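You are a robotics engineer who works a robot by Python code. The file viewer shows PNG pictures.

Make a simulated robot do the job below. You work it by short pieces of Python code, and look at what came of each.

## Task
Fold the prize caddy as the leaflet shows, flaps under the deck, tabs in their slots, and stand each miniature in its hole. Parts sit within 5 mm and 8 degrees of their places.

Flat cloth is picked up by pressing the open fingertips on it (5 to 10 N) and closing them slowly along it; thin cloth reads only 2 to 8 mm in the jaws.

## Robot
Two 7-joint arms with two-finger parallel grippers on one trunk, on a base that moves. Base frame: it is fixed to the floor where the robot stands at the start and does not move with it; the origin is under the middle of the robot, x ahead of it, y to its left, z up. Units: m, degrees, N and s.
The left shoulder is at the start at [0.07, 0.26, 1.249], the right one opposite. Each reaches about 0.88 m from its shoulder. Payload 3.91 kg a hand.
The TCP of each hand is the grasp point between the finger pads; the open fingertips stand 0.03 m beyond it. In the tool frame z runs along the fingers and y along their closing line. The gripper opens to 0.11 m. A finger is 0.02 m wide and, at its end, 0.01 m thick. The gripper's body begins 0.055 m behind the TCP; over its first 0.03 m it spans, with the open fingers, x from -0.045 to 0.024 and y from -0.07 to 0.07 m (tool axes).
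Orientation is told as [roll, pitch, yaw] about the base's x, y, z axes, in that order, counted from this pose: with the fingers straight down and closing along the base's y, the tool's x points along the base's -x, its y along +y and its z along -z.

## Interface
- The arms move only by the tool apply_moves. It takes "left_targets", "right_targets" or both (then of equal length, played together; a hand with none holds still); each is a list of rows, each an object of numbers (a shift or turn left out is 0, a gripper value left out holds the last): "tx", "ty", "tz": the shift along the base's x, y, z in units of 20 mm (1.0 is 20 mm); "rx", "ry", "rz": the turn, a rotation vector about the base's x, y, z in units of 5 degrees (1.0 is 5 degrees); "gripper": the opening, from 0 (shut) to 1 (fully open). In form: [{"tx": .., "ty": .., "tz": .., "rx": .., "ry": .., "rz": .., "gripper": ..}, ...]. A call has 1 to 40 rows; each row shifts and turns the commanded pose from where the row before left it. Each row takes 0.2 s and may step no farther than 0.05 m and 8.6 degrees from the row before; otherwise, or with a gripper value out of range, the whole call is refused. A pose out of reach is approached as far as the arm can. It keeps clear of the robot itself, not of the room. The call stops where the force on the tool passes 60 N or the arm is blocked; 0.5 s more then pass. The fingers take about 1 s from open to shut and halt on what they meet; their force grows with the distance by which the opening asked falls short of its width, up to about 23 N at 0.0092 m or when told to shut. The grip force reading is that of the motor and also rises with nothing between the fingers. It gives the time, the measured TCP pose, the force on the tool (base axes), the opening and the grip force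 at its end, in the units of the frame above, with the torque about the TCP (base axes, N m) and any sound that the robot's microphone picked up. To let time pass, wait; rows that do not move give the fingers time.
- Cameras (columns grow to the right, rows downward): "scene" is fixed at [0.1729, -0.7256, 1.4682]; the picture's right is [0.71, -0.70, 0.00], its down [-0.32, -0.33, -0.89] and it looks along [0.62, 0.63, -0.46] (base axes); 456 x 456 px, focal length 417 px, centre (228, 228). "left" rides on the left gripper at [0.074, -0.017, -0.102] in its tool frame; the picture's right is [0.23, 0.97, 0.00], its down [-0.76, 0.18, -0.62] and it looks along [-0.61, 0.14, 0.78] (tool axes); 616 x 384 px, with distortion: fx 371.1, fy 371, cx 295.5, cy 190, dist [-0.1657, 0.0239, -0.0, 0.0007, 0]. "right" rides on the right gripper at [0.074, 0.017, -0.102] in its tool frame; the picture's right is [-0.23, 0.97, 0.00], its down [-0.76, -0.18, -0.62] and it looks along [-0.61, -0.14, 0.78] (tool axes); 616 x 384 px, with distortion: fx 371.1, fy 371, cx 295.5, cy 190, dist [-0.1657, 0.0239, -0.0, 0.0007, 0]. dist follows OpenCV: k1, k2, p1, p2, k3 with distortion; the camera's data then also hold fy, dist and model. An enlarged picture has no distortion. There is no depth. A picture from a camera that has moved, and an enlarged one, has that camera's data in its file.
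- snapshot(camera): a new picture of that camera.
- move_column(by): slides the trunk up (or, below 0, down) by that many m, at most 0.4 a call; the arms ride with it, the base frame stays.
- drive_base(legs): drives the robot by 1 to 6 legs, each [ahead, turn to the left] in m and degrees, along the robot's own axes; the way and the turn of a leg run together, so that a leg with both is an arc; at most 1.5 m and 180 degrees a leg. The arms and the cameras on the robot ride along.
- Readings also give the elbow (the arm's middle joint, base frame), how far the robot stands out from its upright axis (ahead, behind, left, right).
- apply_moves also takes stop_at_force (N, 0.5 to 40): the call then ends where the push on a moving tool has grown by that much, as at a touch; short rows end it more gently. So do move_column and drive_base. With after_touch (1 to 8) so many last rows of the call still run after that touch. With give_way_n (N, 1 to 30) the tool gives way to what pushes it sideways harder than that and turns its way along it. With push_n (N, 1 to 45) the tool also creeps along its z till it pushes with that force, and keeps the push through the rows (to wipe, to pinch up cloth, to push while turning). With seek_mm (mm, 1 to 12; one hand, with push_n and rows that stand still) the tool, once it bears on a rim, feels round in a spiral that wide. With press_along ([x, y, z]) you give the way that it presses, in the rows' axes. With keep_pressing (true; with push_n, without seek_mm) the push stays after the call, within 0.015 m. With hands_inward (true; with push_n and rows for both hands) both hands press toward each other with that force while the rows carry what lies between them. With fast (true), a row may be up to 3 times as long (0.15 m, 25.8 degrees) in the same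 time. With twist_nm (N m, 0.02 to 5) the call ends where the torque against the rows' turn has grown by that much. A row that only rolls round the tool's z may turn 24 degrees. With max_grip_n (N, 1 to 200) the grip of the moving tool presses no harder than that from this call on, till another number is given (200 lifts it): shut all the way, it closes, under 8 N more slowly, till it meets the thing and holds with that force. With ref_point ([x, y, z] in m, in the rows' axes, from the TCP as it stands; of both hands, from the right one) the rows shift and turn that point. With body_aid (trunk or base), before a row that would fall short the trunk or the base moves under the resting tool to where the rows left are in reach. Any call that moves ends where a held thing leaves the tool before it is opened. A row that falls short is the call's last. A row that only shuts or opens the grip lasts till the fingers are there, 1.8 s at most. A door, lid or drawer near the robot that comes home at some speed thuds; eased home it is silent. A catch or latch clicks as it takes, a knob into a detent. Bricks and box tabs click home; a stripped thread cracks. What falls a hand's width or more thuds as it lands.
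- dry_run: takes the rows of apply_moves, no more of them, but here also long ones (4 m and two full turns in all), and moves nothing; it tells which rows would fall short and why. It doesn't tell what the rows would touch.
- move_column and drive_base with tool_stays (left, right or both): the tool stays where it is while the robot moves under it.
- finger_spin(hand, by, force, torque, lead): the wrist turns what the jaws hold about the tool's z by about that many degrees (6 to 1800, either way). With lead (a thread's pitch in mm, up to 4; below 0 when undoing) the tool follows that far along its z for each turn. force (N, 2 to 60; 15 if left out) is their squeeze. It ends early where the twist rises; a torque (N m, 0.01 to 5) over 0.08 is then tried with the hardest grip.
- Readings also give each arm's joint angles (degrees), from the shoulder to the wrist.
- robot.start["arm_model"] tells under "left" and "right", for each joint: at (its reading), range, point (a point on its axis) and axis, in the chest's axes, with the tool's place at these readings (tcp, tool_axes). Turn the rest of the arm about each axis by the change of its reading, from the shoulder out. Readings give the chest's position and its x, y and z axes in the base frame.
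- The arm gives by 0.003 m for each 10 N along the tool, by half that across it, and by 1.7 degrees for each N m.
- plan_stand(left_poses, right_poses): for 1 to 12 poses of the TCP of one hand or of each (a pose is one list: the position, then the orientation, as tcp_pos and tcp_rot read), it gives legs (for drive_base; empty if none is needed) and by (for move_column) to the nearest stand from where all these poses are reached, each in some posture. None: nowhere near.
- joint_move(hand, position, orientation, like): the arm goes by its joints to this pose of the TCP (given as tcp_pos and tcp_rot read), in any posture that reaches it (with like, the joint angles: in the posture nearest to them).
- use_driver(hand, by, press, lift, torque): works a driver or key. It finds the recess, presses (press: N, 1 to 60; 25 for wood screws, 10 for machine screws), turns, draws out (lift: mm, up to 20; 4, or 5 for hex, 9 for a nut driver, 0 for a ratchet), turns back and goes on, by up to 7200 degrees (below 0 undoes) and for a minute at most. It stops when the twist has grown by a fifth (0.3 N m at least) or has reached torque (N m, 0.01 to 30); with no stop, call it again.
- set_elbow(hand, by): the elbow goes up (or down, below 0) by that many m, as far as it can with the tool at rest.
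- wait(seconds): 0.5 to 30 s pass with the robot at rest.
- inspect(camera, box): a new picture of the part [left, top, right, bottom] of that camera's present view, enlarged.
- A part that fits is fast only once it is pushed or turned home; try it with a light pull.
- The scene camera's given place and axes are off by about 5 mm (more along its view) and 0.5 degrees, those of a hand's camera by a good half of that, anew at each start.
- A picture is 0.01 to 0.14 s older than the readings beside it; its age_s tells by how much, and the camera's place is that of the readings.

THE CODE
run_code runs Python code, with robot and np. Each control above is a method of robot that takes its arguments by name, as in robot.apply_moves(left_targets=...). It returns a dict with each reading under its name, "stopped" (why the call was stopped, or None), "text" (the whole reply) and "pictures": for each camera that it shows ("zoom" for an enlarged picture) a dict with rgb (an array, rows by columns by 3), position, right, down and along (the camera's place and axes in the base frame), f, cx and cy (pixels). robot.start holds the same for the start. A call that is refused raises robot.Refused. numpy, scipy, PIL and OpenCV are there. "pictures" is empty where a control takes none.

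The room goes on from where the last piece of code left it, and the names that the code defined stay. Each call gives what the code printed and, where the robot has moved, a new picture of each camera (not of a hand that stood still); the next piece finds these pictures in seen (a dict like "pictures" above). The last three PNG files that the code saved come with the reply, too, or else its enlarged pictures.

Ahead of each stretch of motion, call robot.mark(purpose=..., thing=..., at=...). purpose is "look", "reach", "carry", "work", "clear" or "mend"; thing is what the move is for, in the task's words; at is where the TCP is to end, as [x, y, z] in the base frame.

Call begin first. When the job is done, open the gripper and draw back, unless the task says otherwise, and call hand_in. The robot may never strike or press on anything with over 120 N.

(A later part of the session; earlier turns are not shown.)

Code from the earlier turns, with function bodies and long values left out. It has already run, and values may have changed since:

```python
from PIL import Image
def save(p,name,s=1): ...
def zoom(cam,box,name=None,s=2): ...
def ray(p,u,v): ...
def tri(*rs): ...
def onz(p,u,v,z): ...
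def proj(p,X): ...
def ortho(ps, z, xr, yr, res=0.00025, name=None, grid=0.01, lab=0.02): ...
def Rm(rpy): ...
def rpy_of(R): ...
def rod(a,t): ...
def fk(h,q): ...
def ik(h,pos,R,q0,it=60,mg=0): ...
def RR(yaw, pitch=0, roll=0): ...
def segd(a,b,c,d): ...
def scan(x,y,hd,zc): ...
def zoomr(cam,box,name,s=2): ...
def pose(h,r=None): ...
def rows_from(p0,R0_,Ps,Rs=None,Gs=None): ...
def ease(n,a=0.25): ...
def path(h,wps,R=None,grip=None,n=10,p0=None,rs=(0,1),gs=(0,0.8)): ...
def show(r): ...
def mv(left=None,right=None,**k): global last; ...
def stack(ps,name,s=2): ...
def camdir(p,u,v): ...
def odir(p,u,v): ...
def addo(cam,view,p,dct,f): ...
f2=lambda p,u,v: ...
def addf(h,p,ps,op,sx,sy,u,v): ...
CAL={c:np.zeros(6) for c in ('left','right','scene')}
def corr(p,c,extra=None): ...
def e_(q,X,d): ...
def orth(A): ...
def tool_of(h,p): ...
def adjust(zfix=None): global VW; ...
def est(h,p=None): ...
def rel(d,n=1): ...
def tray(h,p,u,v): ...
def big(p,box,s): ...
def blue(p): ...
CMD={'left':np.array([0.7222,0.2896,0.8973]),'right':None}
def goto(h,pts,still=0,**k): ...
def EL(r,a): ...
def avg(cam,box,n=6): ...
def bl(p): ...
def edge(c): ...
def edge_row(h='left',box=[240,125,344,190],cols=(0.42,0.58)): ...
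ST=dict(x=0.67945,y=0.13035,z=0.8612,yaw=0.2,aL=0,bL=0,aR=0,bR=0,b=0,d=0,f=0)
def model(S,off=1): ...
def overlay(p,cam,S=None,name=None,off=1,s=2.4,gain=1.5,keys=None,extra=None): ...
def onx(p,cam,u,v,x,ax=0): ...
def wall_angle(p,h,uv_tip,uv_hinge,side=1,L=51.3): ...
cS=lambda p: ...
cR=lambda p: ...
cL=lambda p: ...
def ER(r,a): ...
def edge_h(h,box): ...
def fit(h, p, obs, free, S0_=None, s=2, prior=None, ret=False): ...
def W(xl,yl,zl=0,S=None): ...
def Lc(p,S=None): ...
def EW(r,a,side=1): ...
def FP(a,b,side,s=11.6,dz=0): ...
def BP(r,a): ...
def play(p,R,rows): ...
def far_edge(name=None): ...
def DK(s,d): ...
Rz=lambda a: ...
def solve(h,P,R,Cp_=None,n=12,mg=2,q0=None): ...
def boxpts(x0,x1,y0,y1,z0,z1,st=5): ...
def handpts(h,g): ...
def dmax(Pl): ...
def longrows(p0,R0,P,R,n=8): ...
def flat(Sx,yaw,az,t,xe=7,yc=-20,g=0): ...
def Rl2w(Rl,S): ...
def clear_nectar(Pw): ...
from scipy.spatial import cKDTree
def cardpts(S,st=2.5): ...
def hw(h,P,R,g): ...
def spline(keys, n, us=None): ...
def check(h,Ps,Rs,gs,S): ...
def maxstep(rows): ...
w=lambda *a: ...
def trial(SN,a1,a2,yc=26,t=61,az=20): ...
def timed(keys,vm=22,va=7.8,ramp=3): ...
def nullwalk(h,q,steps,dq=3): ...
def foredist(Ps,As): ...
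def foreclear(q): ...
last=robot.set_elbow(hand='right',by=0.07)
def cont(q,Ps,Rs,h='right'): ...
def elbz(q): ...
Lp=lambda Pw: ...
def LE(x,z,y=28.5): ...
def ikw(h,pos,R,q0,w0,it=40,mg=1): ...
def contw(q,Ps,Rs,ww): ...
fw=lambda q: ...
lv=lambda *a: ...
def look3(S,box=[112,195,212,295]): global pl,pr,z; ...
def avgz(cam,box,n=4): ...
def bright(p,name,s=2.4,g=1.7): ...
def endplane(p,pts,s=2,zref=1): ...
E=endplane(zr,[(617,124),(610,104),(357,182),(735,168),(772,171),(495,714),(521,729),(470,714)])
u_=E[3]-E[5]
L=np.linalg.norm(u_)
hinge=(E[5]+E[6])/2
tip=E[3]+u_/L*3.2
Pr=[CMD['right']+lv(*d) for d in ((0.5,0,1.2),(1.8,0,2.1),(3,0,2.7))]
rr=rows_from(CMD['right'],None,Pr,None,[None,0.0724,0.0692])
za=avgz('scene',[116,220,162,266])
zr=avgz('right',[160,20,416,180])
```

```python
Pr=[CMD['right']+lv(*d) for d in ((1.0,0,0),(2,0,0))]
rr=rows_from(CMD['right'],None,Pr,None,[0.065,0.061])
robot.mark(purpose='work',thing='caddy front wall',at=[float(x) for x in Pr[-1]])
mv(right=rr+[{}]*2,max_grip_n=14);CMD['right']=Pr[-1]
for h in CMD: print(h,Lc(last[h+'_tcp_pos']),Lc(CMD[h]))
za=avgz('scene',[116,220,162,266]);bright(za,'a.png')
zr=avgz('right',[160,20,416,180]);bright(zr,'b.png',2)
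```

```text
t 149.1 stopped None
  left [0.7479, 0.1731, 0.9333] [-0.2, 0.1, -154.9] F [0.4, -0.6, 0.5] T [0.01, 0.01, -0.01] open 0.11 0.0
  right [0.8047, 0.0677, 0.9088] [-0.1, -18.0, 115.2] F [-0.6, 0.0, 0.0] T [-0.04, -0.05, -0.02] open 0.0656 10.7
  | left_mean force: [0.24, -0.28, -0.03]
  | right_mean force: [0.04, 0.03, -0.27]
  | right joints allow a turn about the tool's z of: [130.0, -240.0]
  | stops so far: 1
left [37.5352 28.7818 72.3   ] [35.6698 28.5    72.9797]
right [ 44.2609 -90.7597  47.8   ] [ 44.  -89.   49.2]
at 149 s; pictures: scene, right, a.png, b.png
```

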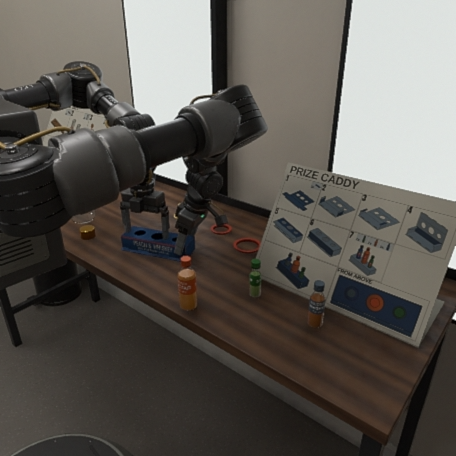

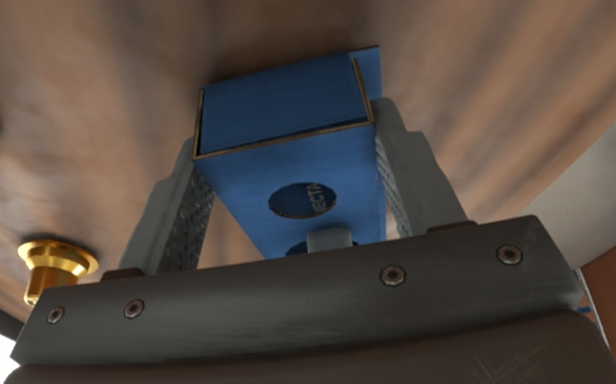

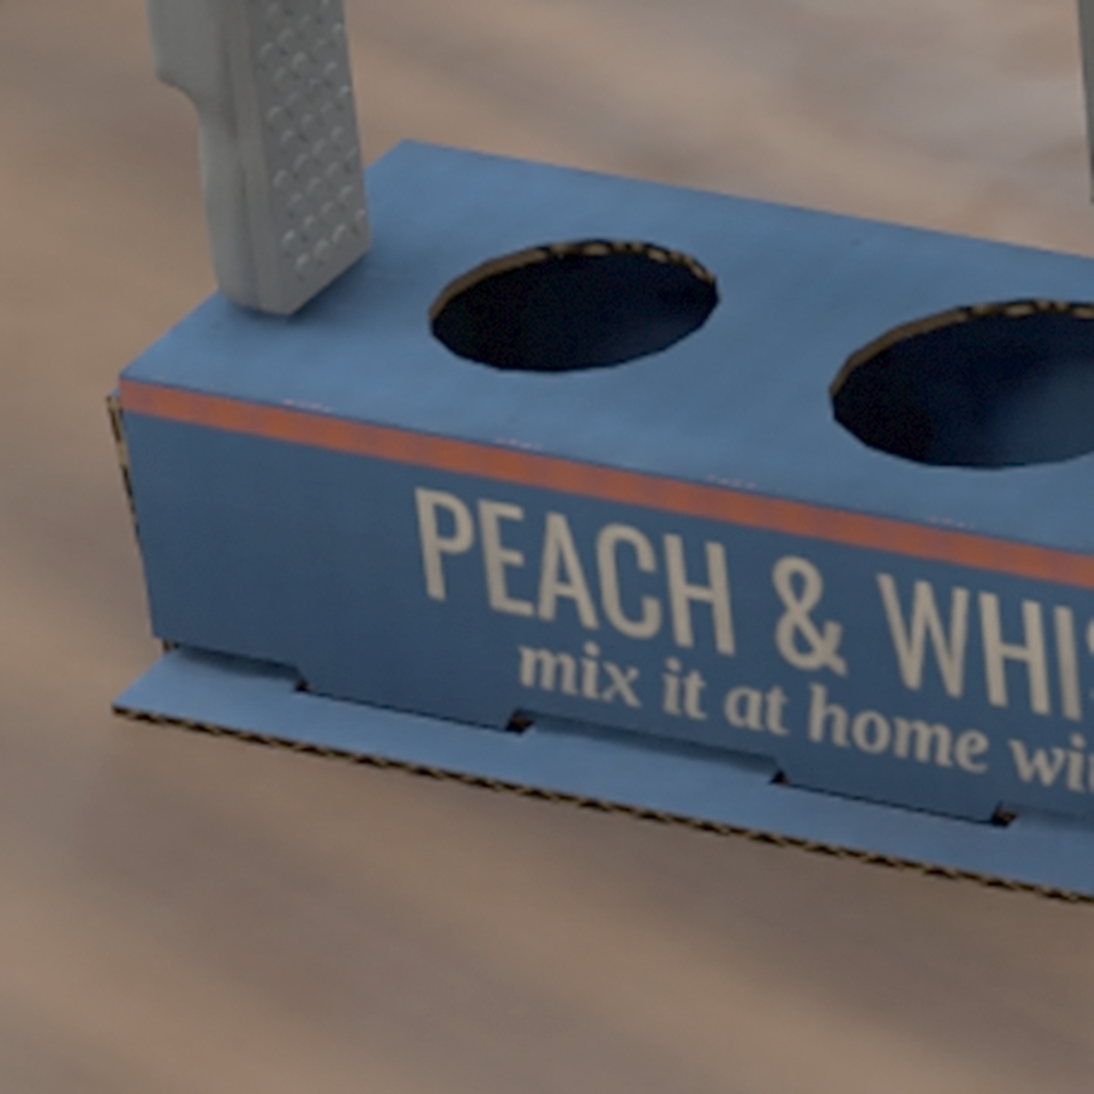

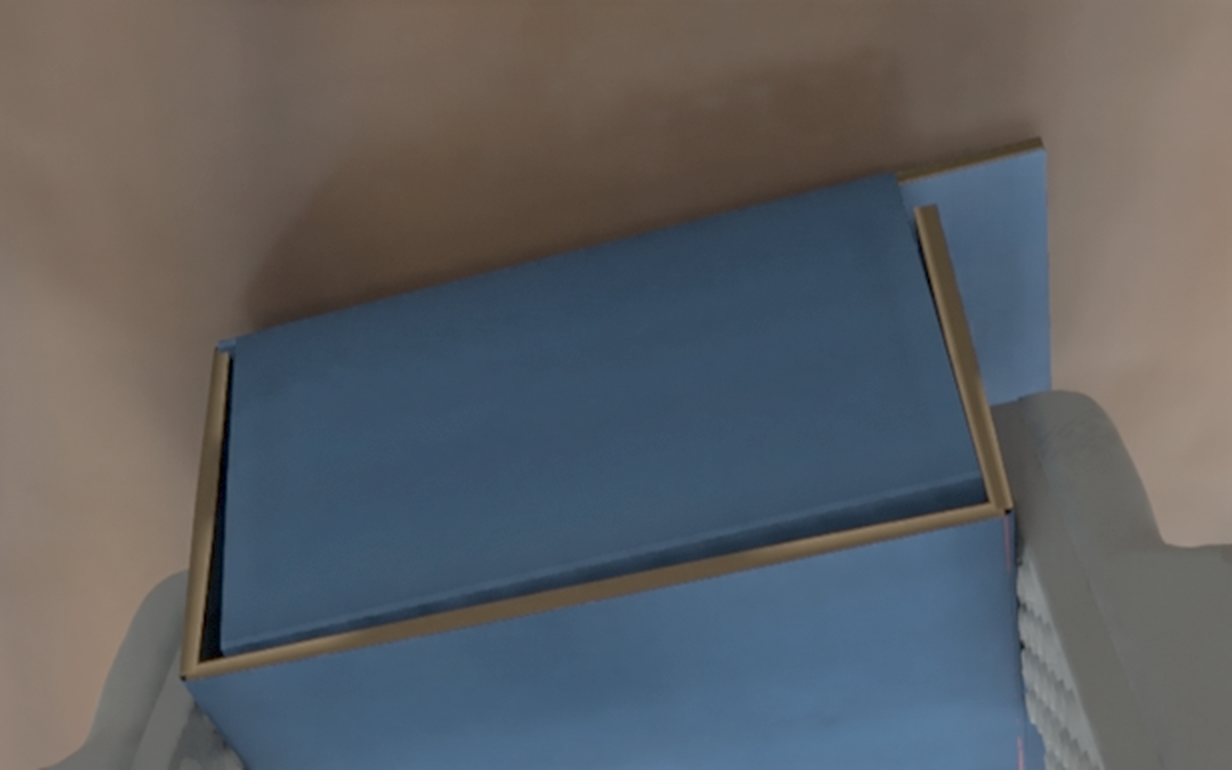

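```python
Pr=[CMD['right']+lv(0,0,-d) for d in (0.6,1.6,2.6,3.3,3.6)];Pl=[CMD['left']+lv(0,0,-d) for d in (1.2,3.2,5.2,7,8)]
rr=rows_from(CMD['right'],None,Pr);rl=rows_from(CMD['left'],None,Pl)
robot.mark(purpose='work',thing='tabs in their slots',at=[float(x) for x in W(37,28.5,69)])
mv(left=rl+[{}]*2,right=rr+[{}]*2);CMD['right']=Pr[-1];CMD['left']=Pl[-1]
for h in CMD: print(h,Lc(last[h+'_tcp_pos']),Lc(CMD[h]))
za=avgz('scene',[116,220,162,266]);bright(za,'a.png')
zr=avgz('right',[160,20,416,180]);bright(zr,'b.png',2)
```

```text
t 150.6 stopped None
  left [0.7473, 0.1723, 0.9298] [0.0, 0.2, -154.9] F [0.9, 2.8, 14.1] T [-0.01, -0.05, -0.06] open 0.1099 0.1
  right [0.8051, 0.0683, 0.9076] [-0.1, -18.0, 115.2] F [2.9, -0.9, 2.9] T [-0.05, 0.08, 0.0] open 0.0652 10.7
  | left_mean force: [0.49, 2.53, 14.12]
  | right_mean force: [2.15, -0.73, 2.69]
  | left joints allow a turn about the tool's z of: [210.0, -140.0]
  | right joints allow a turn about the tool's z of: [130.0, -240.0]
  | heard: click, click, click
  | stops so far: 1
left [36.6525 28.3119 68.8   ] [35.6698 28.5    64.9797]
right [ 44.8776 -90.386   46.6   ] [ 44.  -89.   45.6]
at 151 s; pictures: scene, left, a.png, b.png
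```

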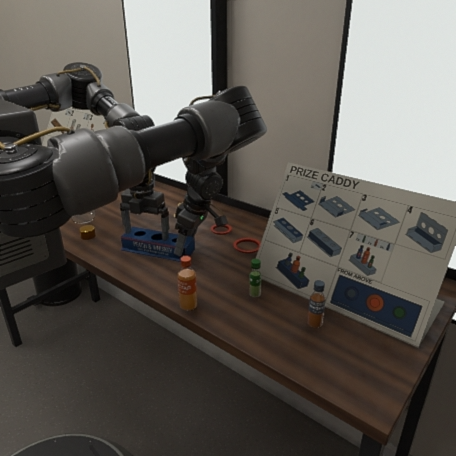

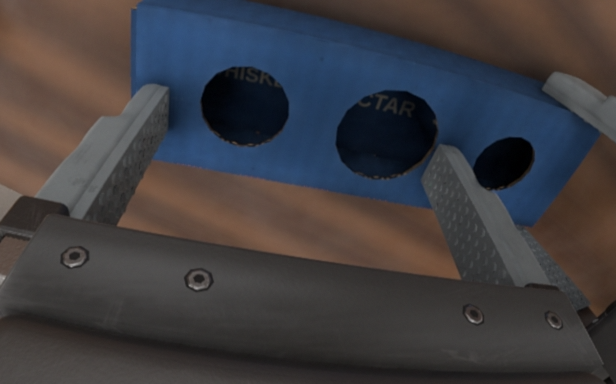

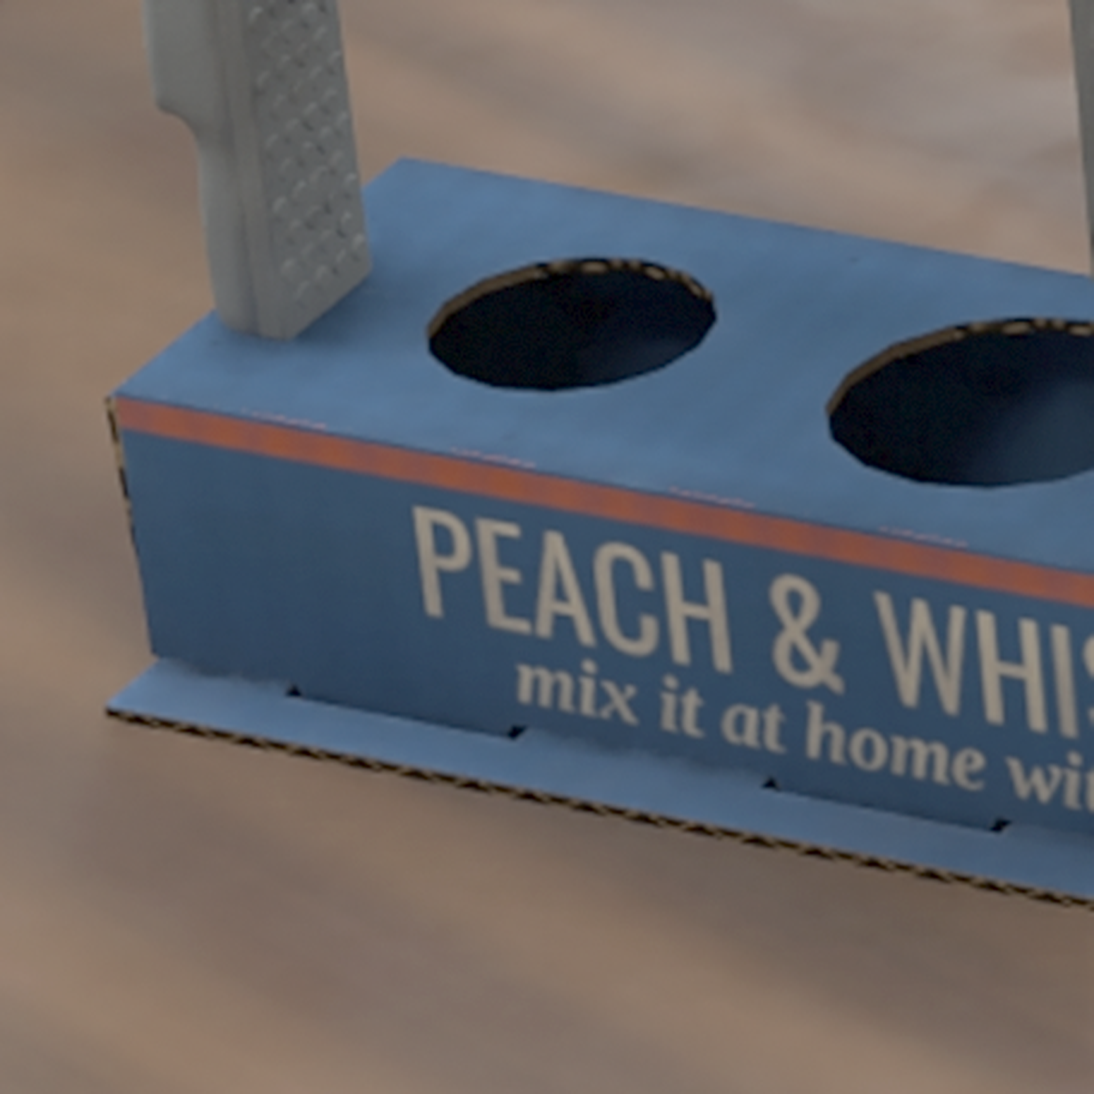

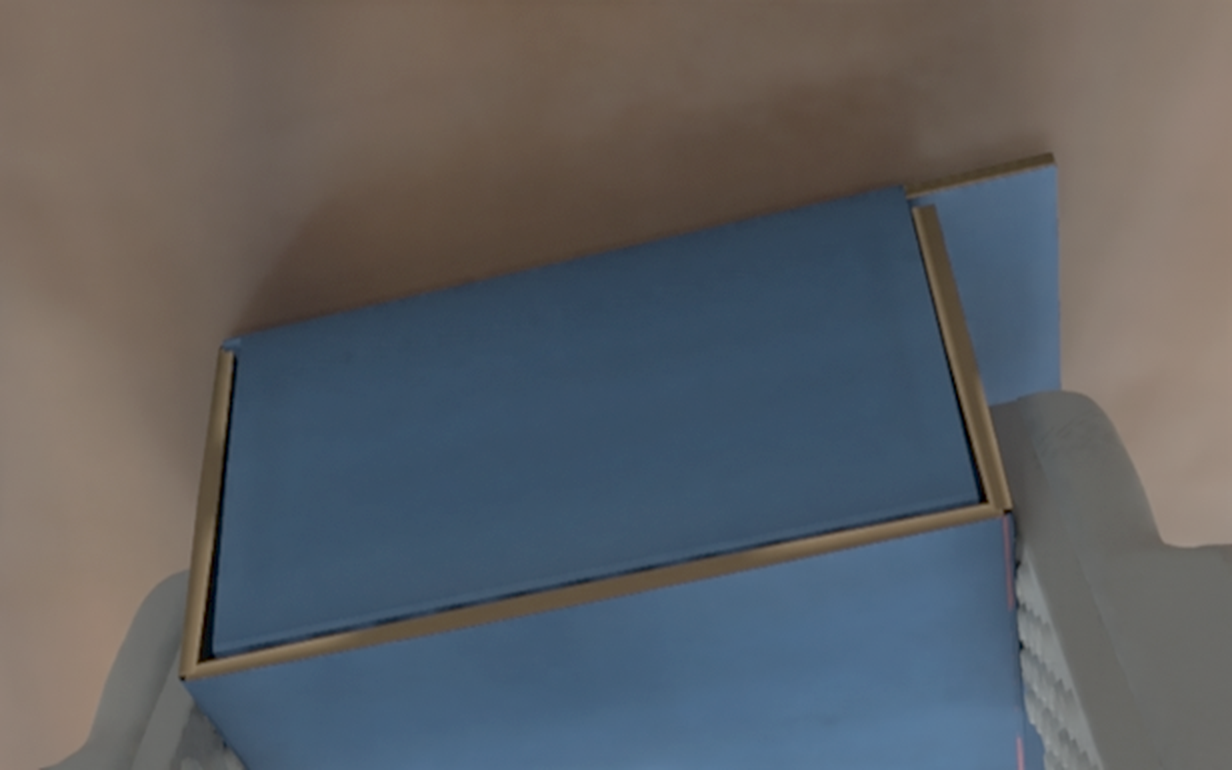

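```python
bright(avgz('scene',[265,235,435,345],2),'a.png',2.6,1.3)
bright(avgz('scene',[265,236,325,296],2),'b.png',2,1.3)
zb=avgz('scene',[170,215,340,385],2);bright(zb,'c.png',2.4,1.4)
```

```text
at 151 s; pictures: a.png, b.png, c.png
```

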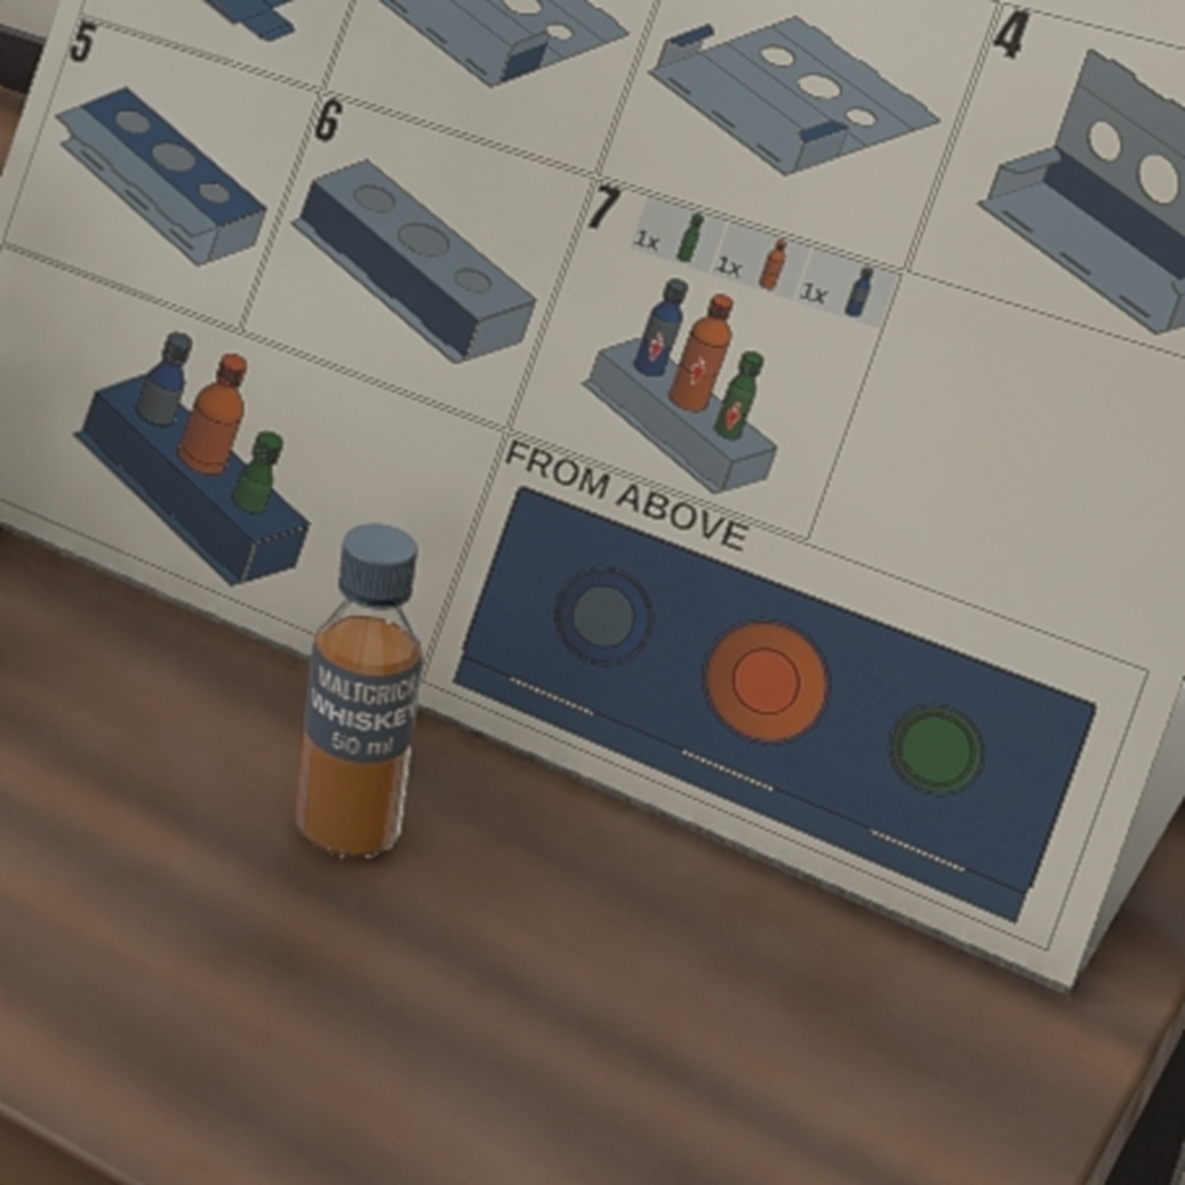

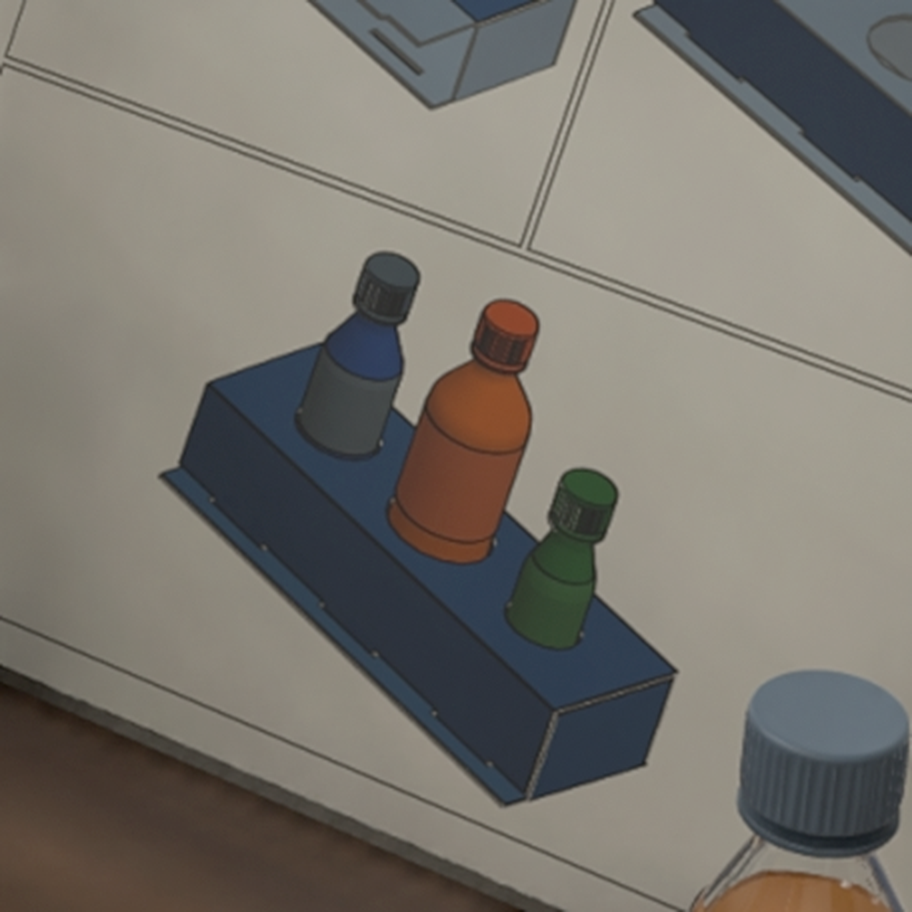

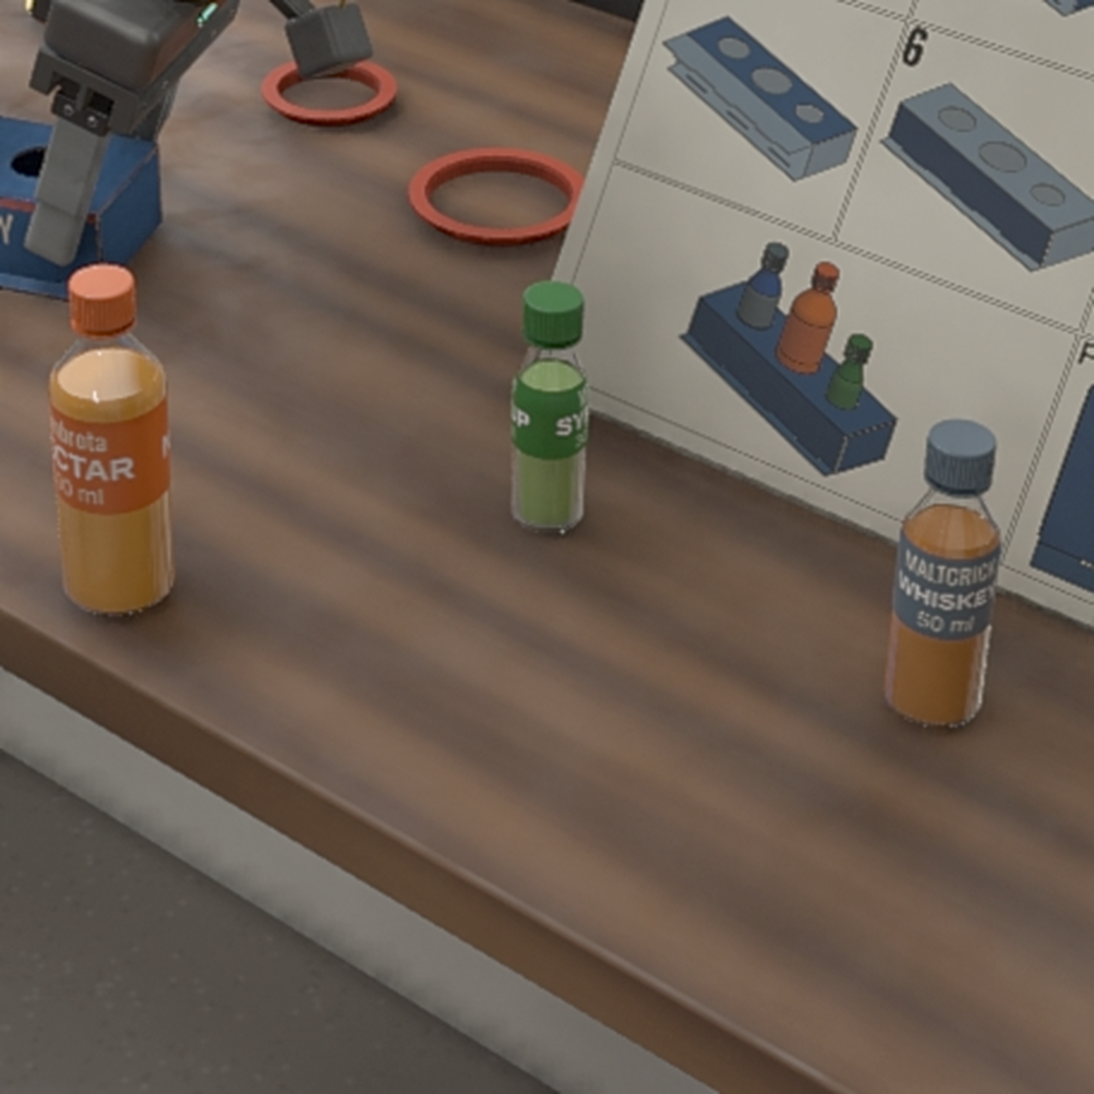

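```python
o=W(1.6,-0.8,0);ST.update(x=float(o[0]),y=float(o[1]),f=90,aL=87,bL=93,aR=90,bR=90)
q0_=cS(robot.start['pictures']['scene'])
print('orig corners',onz(q0_,110+6.3,205+44.3,0.862),onz(q0_,110+48.7,205+71.8,0.862))
print('other sign top right',onz(cS(seen['scene']),105,103,1.14))
SF=dict(ST,x=0.690,y=0.128,yaw=4)
pr_,Rr_=pose('right');pl_,Rl_=pose('left');gl=Lc(CMD['right'])
n=12;u=np.r_[0,0,ease(n-2)];PR=[];RRs=[]
for i,x in enumerate(u):
    Sx=dict(ST,**{k:ST[k]+(SF[k]-ST[k])*x for k in ('x','y','yaw')})
    PR.append(W(*(gl+[0,0,1 if i==0 else 2]),S=Sx));RRs.append(Rz(Sx['yaw']-ST['yaw'])@Rr_)
LF=np.array([0.82,0.35,1.10]);RLF=RR(250)
PLs,RLs=spline([(0,CMD['left'],Rl_),(0.15,CMD['left']+[0,0.002,0.035],Rl_),(1,LF,RLF)],n)
print([round(1000*cKDTree(hw('left',a,b,110)).query(hw('right',c,d,66))[0].min()) for a,b,c,d in zip(PLs,RLs,PR,RRs)])
print([round(clear_nectar(hw('right',P,R,66))) for P,R in zip(PR,RRs)])
rr=rows_from(CMD['right'],Rr_,PR,RRs);rl=rows_from(CMD['left'],Rl_,PLs,RLs);print(maxstep(rr),maxstep(rl))
BT={'whiskey':np.array([0.8105,-0.3556,0.9672]),'nectar':np.array([0.6542,-0.1156,0.9904]),'syrup':np.array([0.7948,-0.1949,0.9572])}
HY={'whiskey':56.7,'nectar':-2.3,'syrup':-60.1}
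RB=RR(94);ext=[PR[-1]+[0,0,0.13]]
for k in BT:
    g=BT[k]+[0,0,0.016];h=W(42.9,HY[k],0,S=SF);h[2]=g[2]+0.002
    ext+=[g+[0,0,0.05],g,g+[0,0,0.06],h+[0,0,0.06],h,h+[0,0,0.06]]
r2=rows_from(PR[-1],RRs[-1],ext,[RB]*len(ext))
print(robot.dry_run(right_targets=rr+r2,left_targets=rl+[{}]*len(r2))['text'])
```

```text
orig corners [0.677  0.2303 0.862 ] [0.6788 0.031  0.862 ]
other sign top right [1.0393 0.8401 1.14  ]
[21, 24, 26, 33, 45, 65, 97, 137, 183, 233, 267, 282]
[139, 140, 136, 129, 120, 112, 103, 89, 75, 61, 51, 46]
(np.float64(8.741789355869455), np.float64(2.5731707317073207)) (np.float64(36.96493414384305), np.float64(8.36004104408471))
every row is in reach
at 151 s; pictures: scene
```

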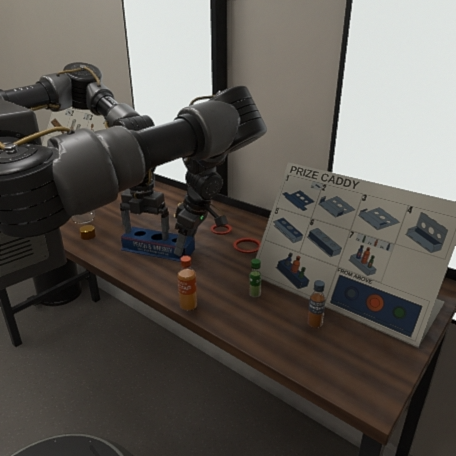

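```python
robot.mark(purpose='carry',thing='caddy',at=[float(x) for x in PR[-1]])
mv(left=rl,right=rr);CMD['right']=PR[-1];CMD['left']=PLs[-1]
ST.update({k:SF[k] for k in ('x','y','yaw')})
print(last['right_joint angles'],last['right_elbow'])
za=avgz('scene',[105,205,195,295],2);overlay(za,'scene',ST,'a.png',off=-1,keys=('deck','hole','base'))
zr=avgz('right',[160,20,416,180],2);bright(zr,'b.png',2)
pl=robot.snapshot(camera='left')['pictures']['left'];overlay(pl,'left',ST,'c.png',s=2,off=-1,keys=('deck','hole','base'))
```

```text
t 153.6 stopped None
  left [0.8237, 0.3501, 1.0995] [-0.3, -0.5, -109.9] F [0.2, 0.1, 0.3] T [0.02, 0.01, 0.0] open 0.11 0.1
  right [0.739, 0.0408, 0.909] [-0.4, -18.0, 94.3] F [0.7, 0.6, -0.8] T [-0.01, 0.02, -0.04] open 0.0652 10.8
  | left joints allow a turn about the tool's z of: [220.0, -120.0]
  | right joints allow a turn about the tool's z of: [90.0, -260.0]
  | stops so far: 1
[97.5, 14.3, -121.8, 109.0, -41.3, -1.7, 86.7] [0.7262, -0.2415, 1.2823]
at 154 s; pictures: scene, right, left, a.png, b.png, c.png
```

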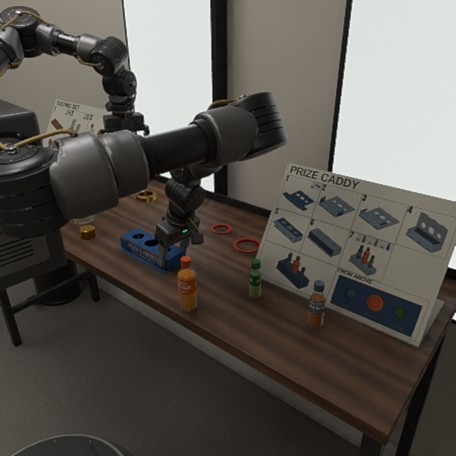

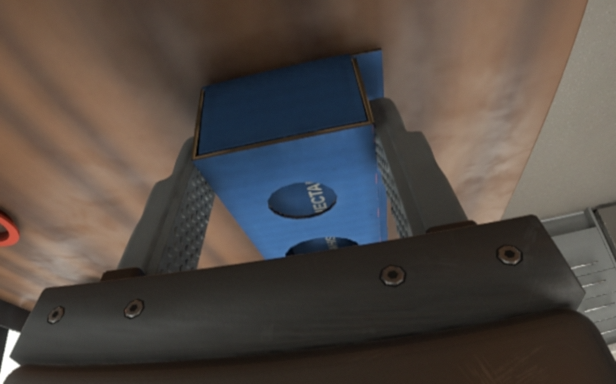

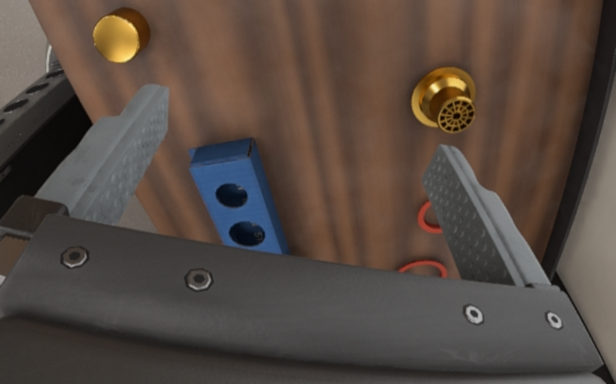

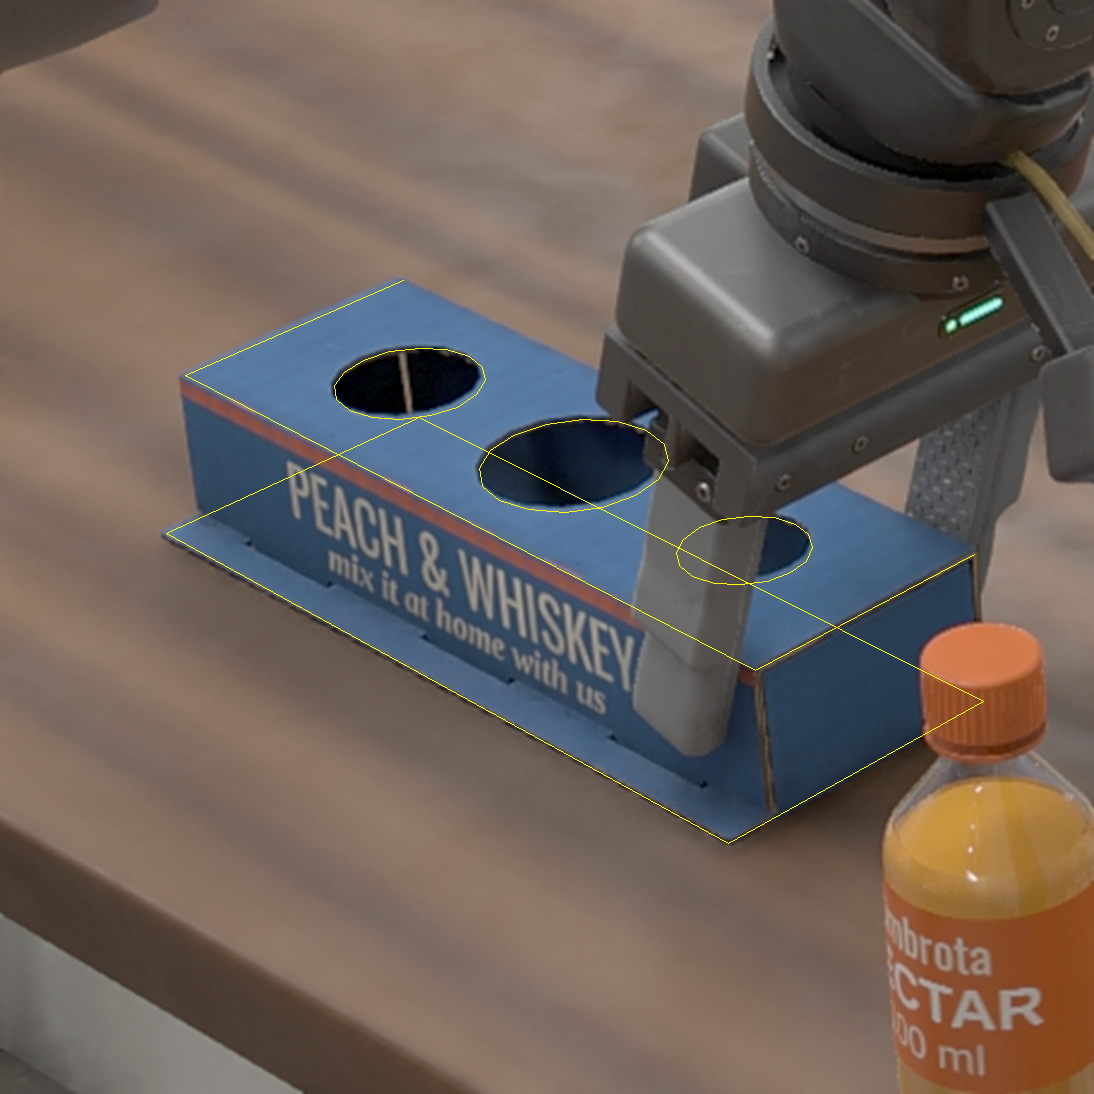

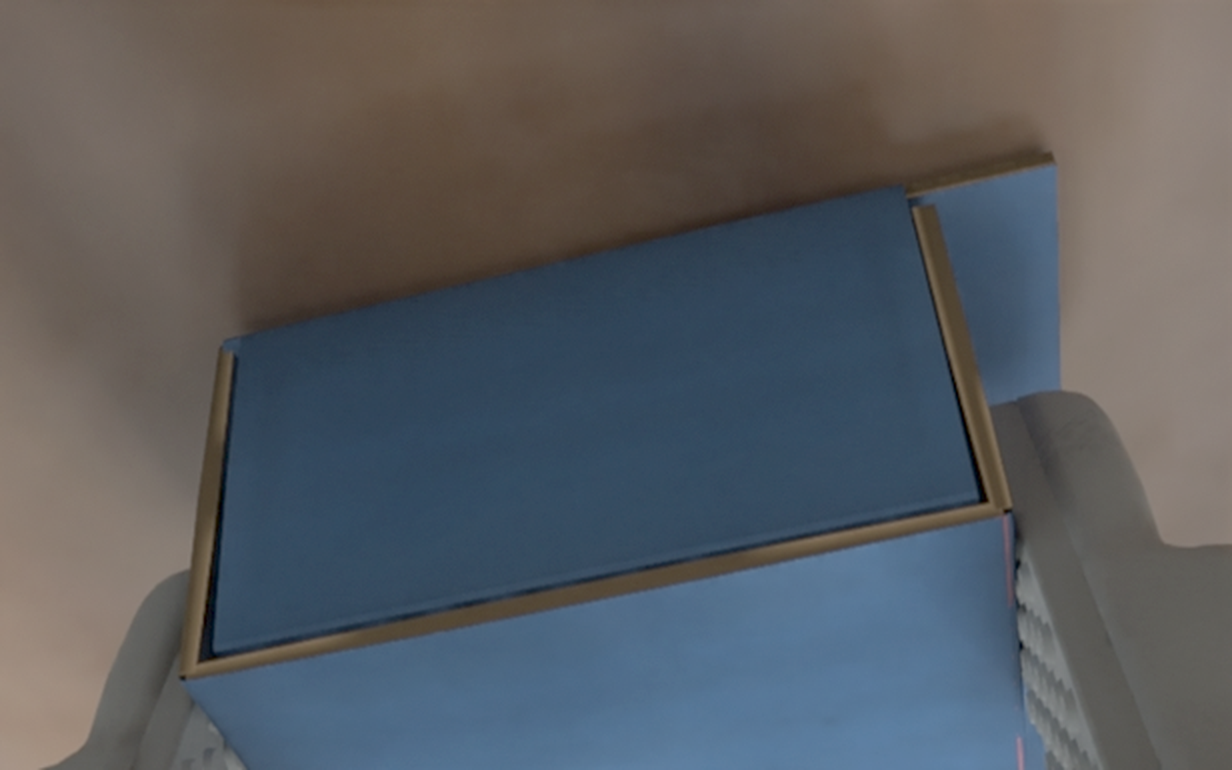

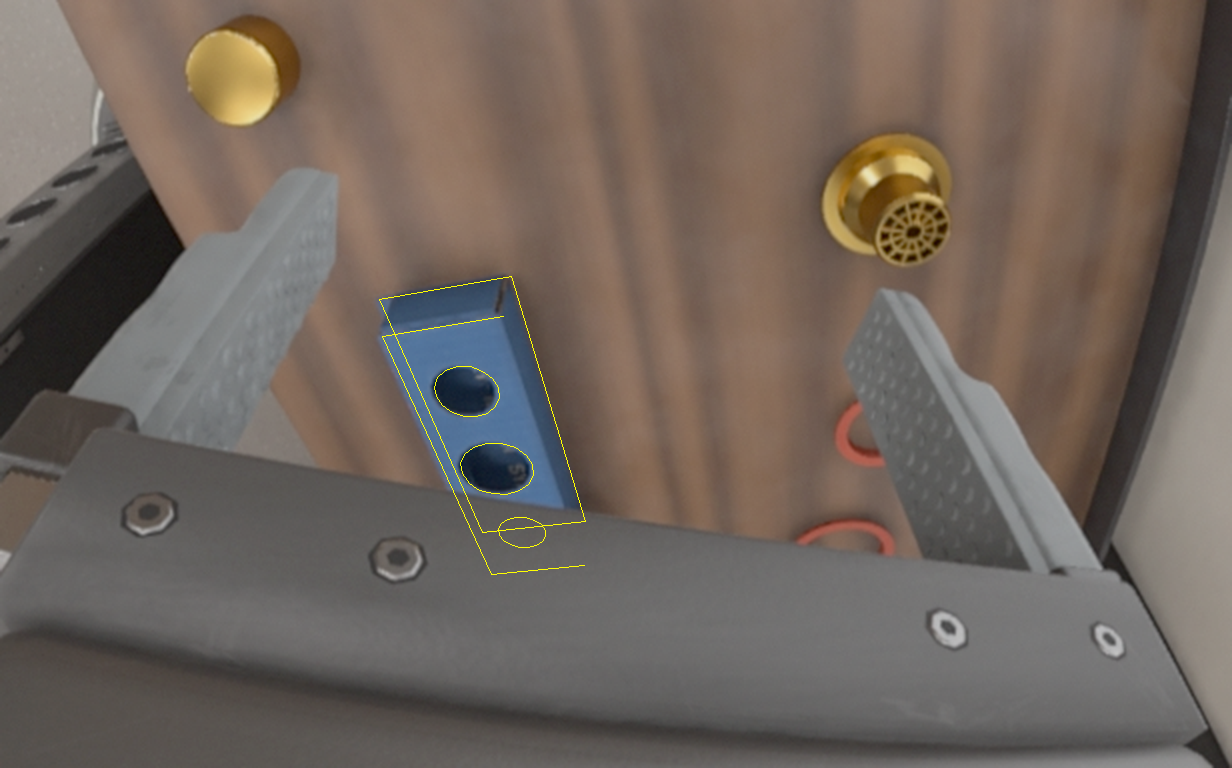

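```python
zl=avgz('left',[172,125,276,190],4);bright(zl,'a.png',2);overlay(zl,'left',dict(ST,aL=86,bL=94),'b.png',s=2,off=-1,keys=('deck','hole','wallL'))
za=avgz('scene',[112,218,158,264],4);bright(za,'c.png')
```

```text
at 154 s; pictures: a.png, b.png, c.png
```

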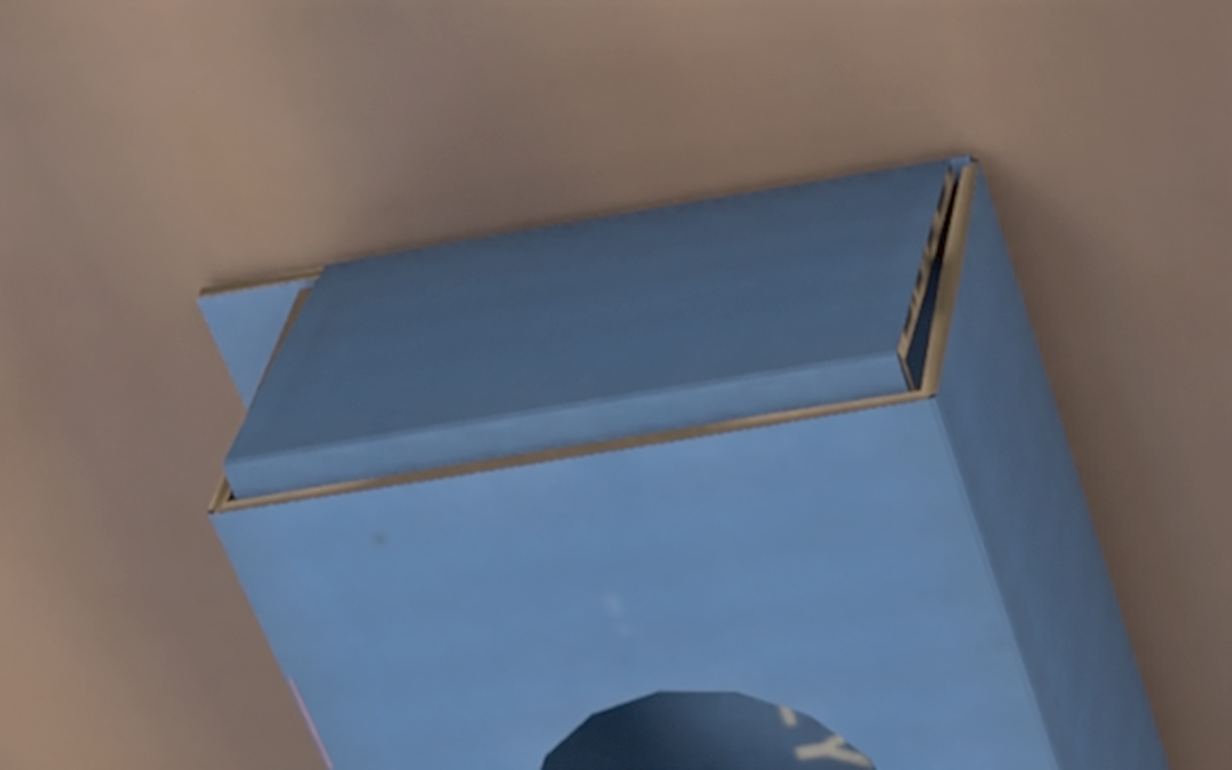

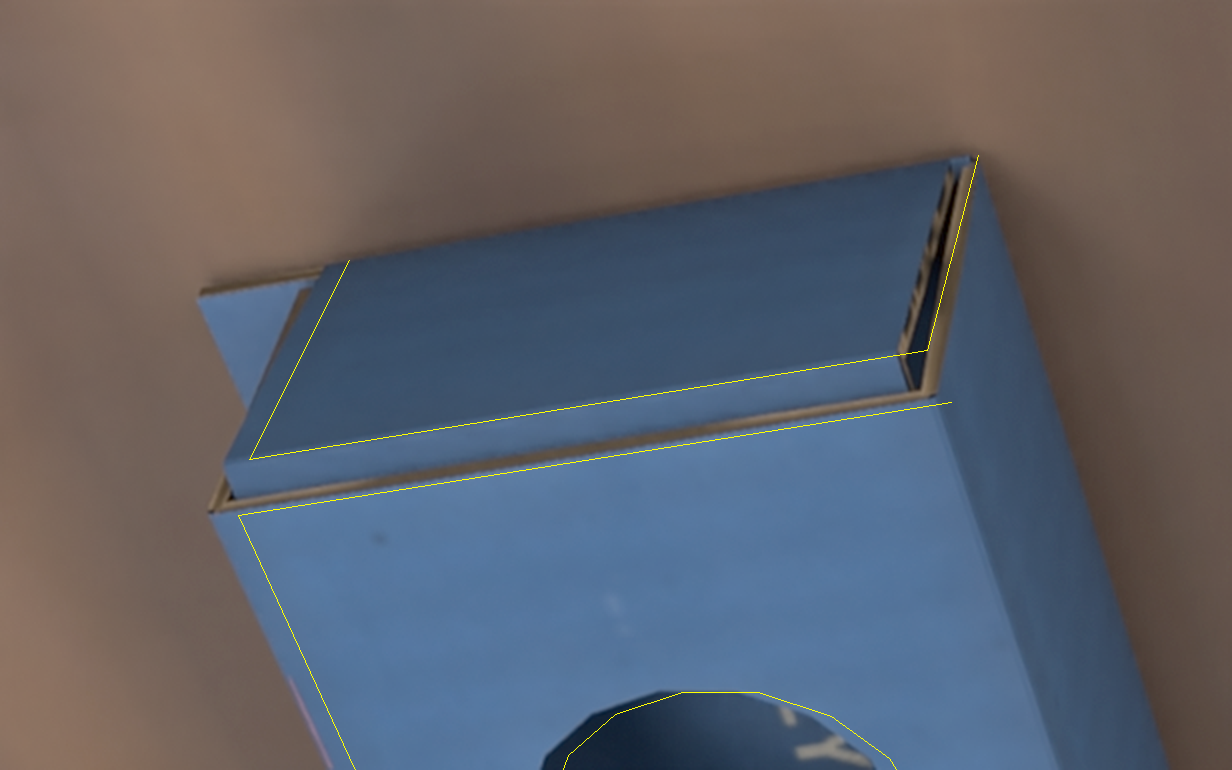

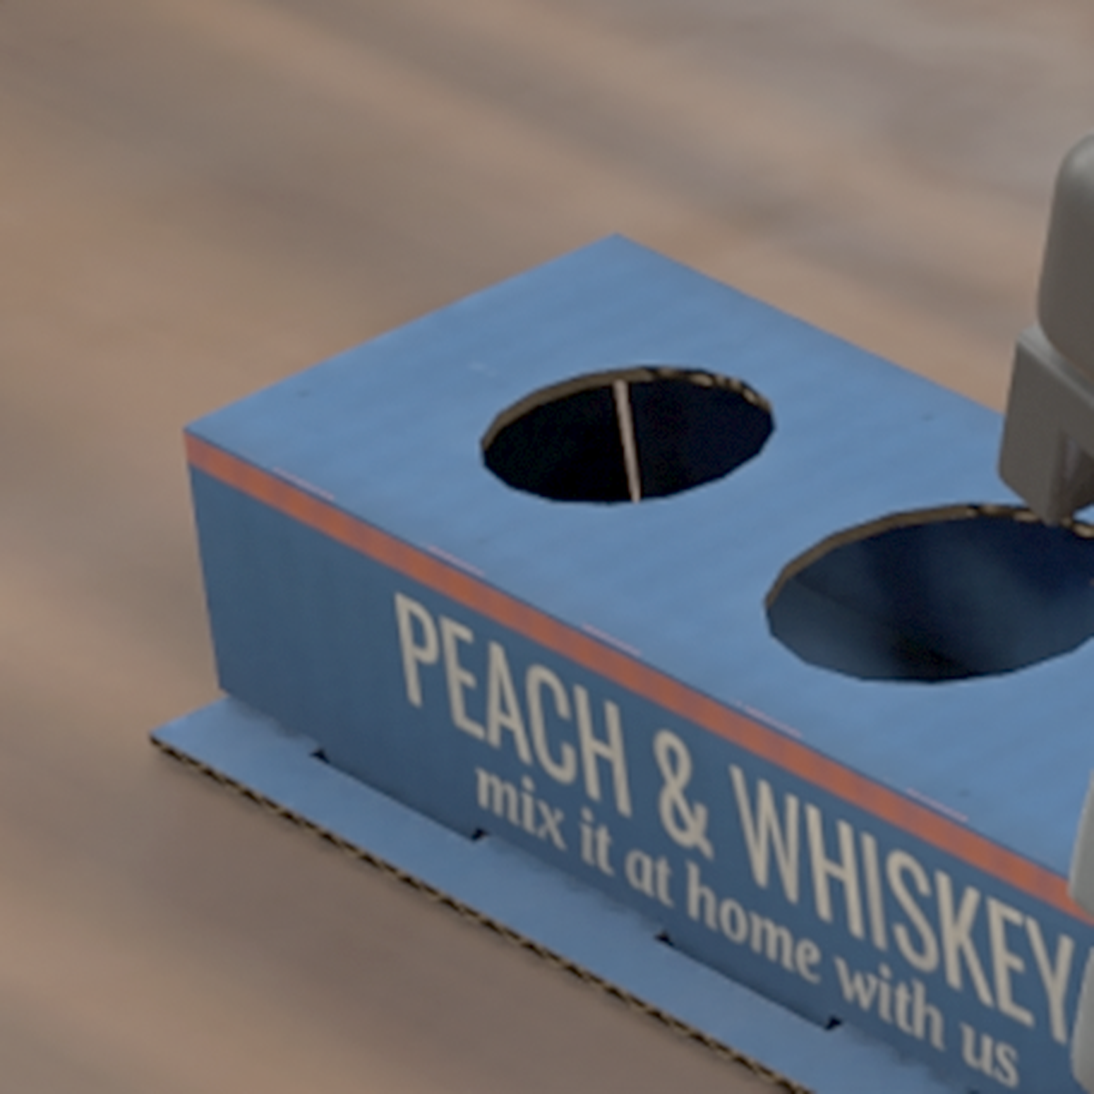

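```python
pr_,Rr_=pose('right');RB=RR(94)
hv=BT['whiskey']+[0,0,0.046]
keys=[(0,pr_,Rr_),(0.1,pr_+[0,-0.008,0.045],Rr_),(0.32,np.array([0.752,-0.05,1.03]),Rz(4)@RR(90,0,6)),(0.65,np.array([0.785,-0.21,1.05]),RB),(0.93,hv+[-0.001,0.008,0.018],RB),(1,hv,RB)]
Ps,Rs,u=timed(keys,vm=34);print(len(u))
print([round(clear_nectar(hw('right',P,R,80))) for P,R in zip(Ps,Rs)])
rr=[dict(gripper=0.078/0.11)]+rows_from(pr_,Rr_,Ps,Rs,[None if x<0.3 else 0.05 for x in u]);print(maxstep(rr))
Cax=np.array(last['chest axes']).T;Cp=np.array(last['chest position'])
for ww in (0.3,2): print([(fk('right',q)[2][3]@Cax.T+Cp).round(2).tolist() for q in contw(np.array(last['right_joint angles']),Ps,Rs,ww)][::4])
d=robot.dry_run(right_targets=rr);print(d['text'])
if d['text'].startswith('every'):
    robot.mark(purpose='reach',thing='whiskey miniature',at=[float(x) for x in hv])
    mv(right=rr);CMD['right']=hv
    print(last['right_joint angles'],last['right_elbow'])
    za=avgz('scene',[110,210,190,290],2);bright(za,'a.png')
    zs=avgz('scene',[282,260,352,330],2);bright(zs,'b.png',2.4,1.4)
    zr=avgz('right',[190,20,398,150],2);bright(zr,'c.png',2,1.4)
```

```text
18
[46, 48, 49, 65, 82, 66, 47, 42, 49, 65, 88, 115, 143, 173, 203, 225, 231, 230]
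(np.float64(32.92818415756312), np.float64(3.8870156931447704))
[[0.72, -0.24, 1.29], [0.7, -0.26, 1.39], [0.65, -0.3, 1.45], [0.62, -0.37, 1.43], [0.6, -0.42, 1.39]]
[[0.72, -0.24, 1.29], [0.7, -0.27, 1.36], [0.66, -0.34, 1.39], [0.62, -0.41, 1.38], [0.6, -0.44, 1.35]]
every row is in reach
t 158.1 stopped None
  left [0.8224, 0.3496, 1.0998] [-0.3, -0.4, -110.0] F [-0.2, -0.4, -0.5] T [-0.01, -0.02, -0.03] open 0.11 0.1
  right [0.81, -0.3531, 1.012] [0.3, -0.2, 94.1] F [1.0, -0.2, -0.6] T [-0.02, 0.0, -0.02] open 0.0503 0.0
  | right joints allow a turn about the tool's z of: [140.0, -210.0]
  | stops so far: 1
[116.1, 49.0, -130.5, 93.7, -68.7, 15.9, 37.1] [0.6023, -0.4406, 1.3469]
at 158 s; pictures: scene, right, a.png, b.png, c.png
```

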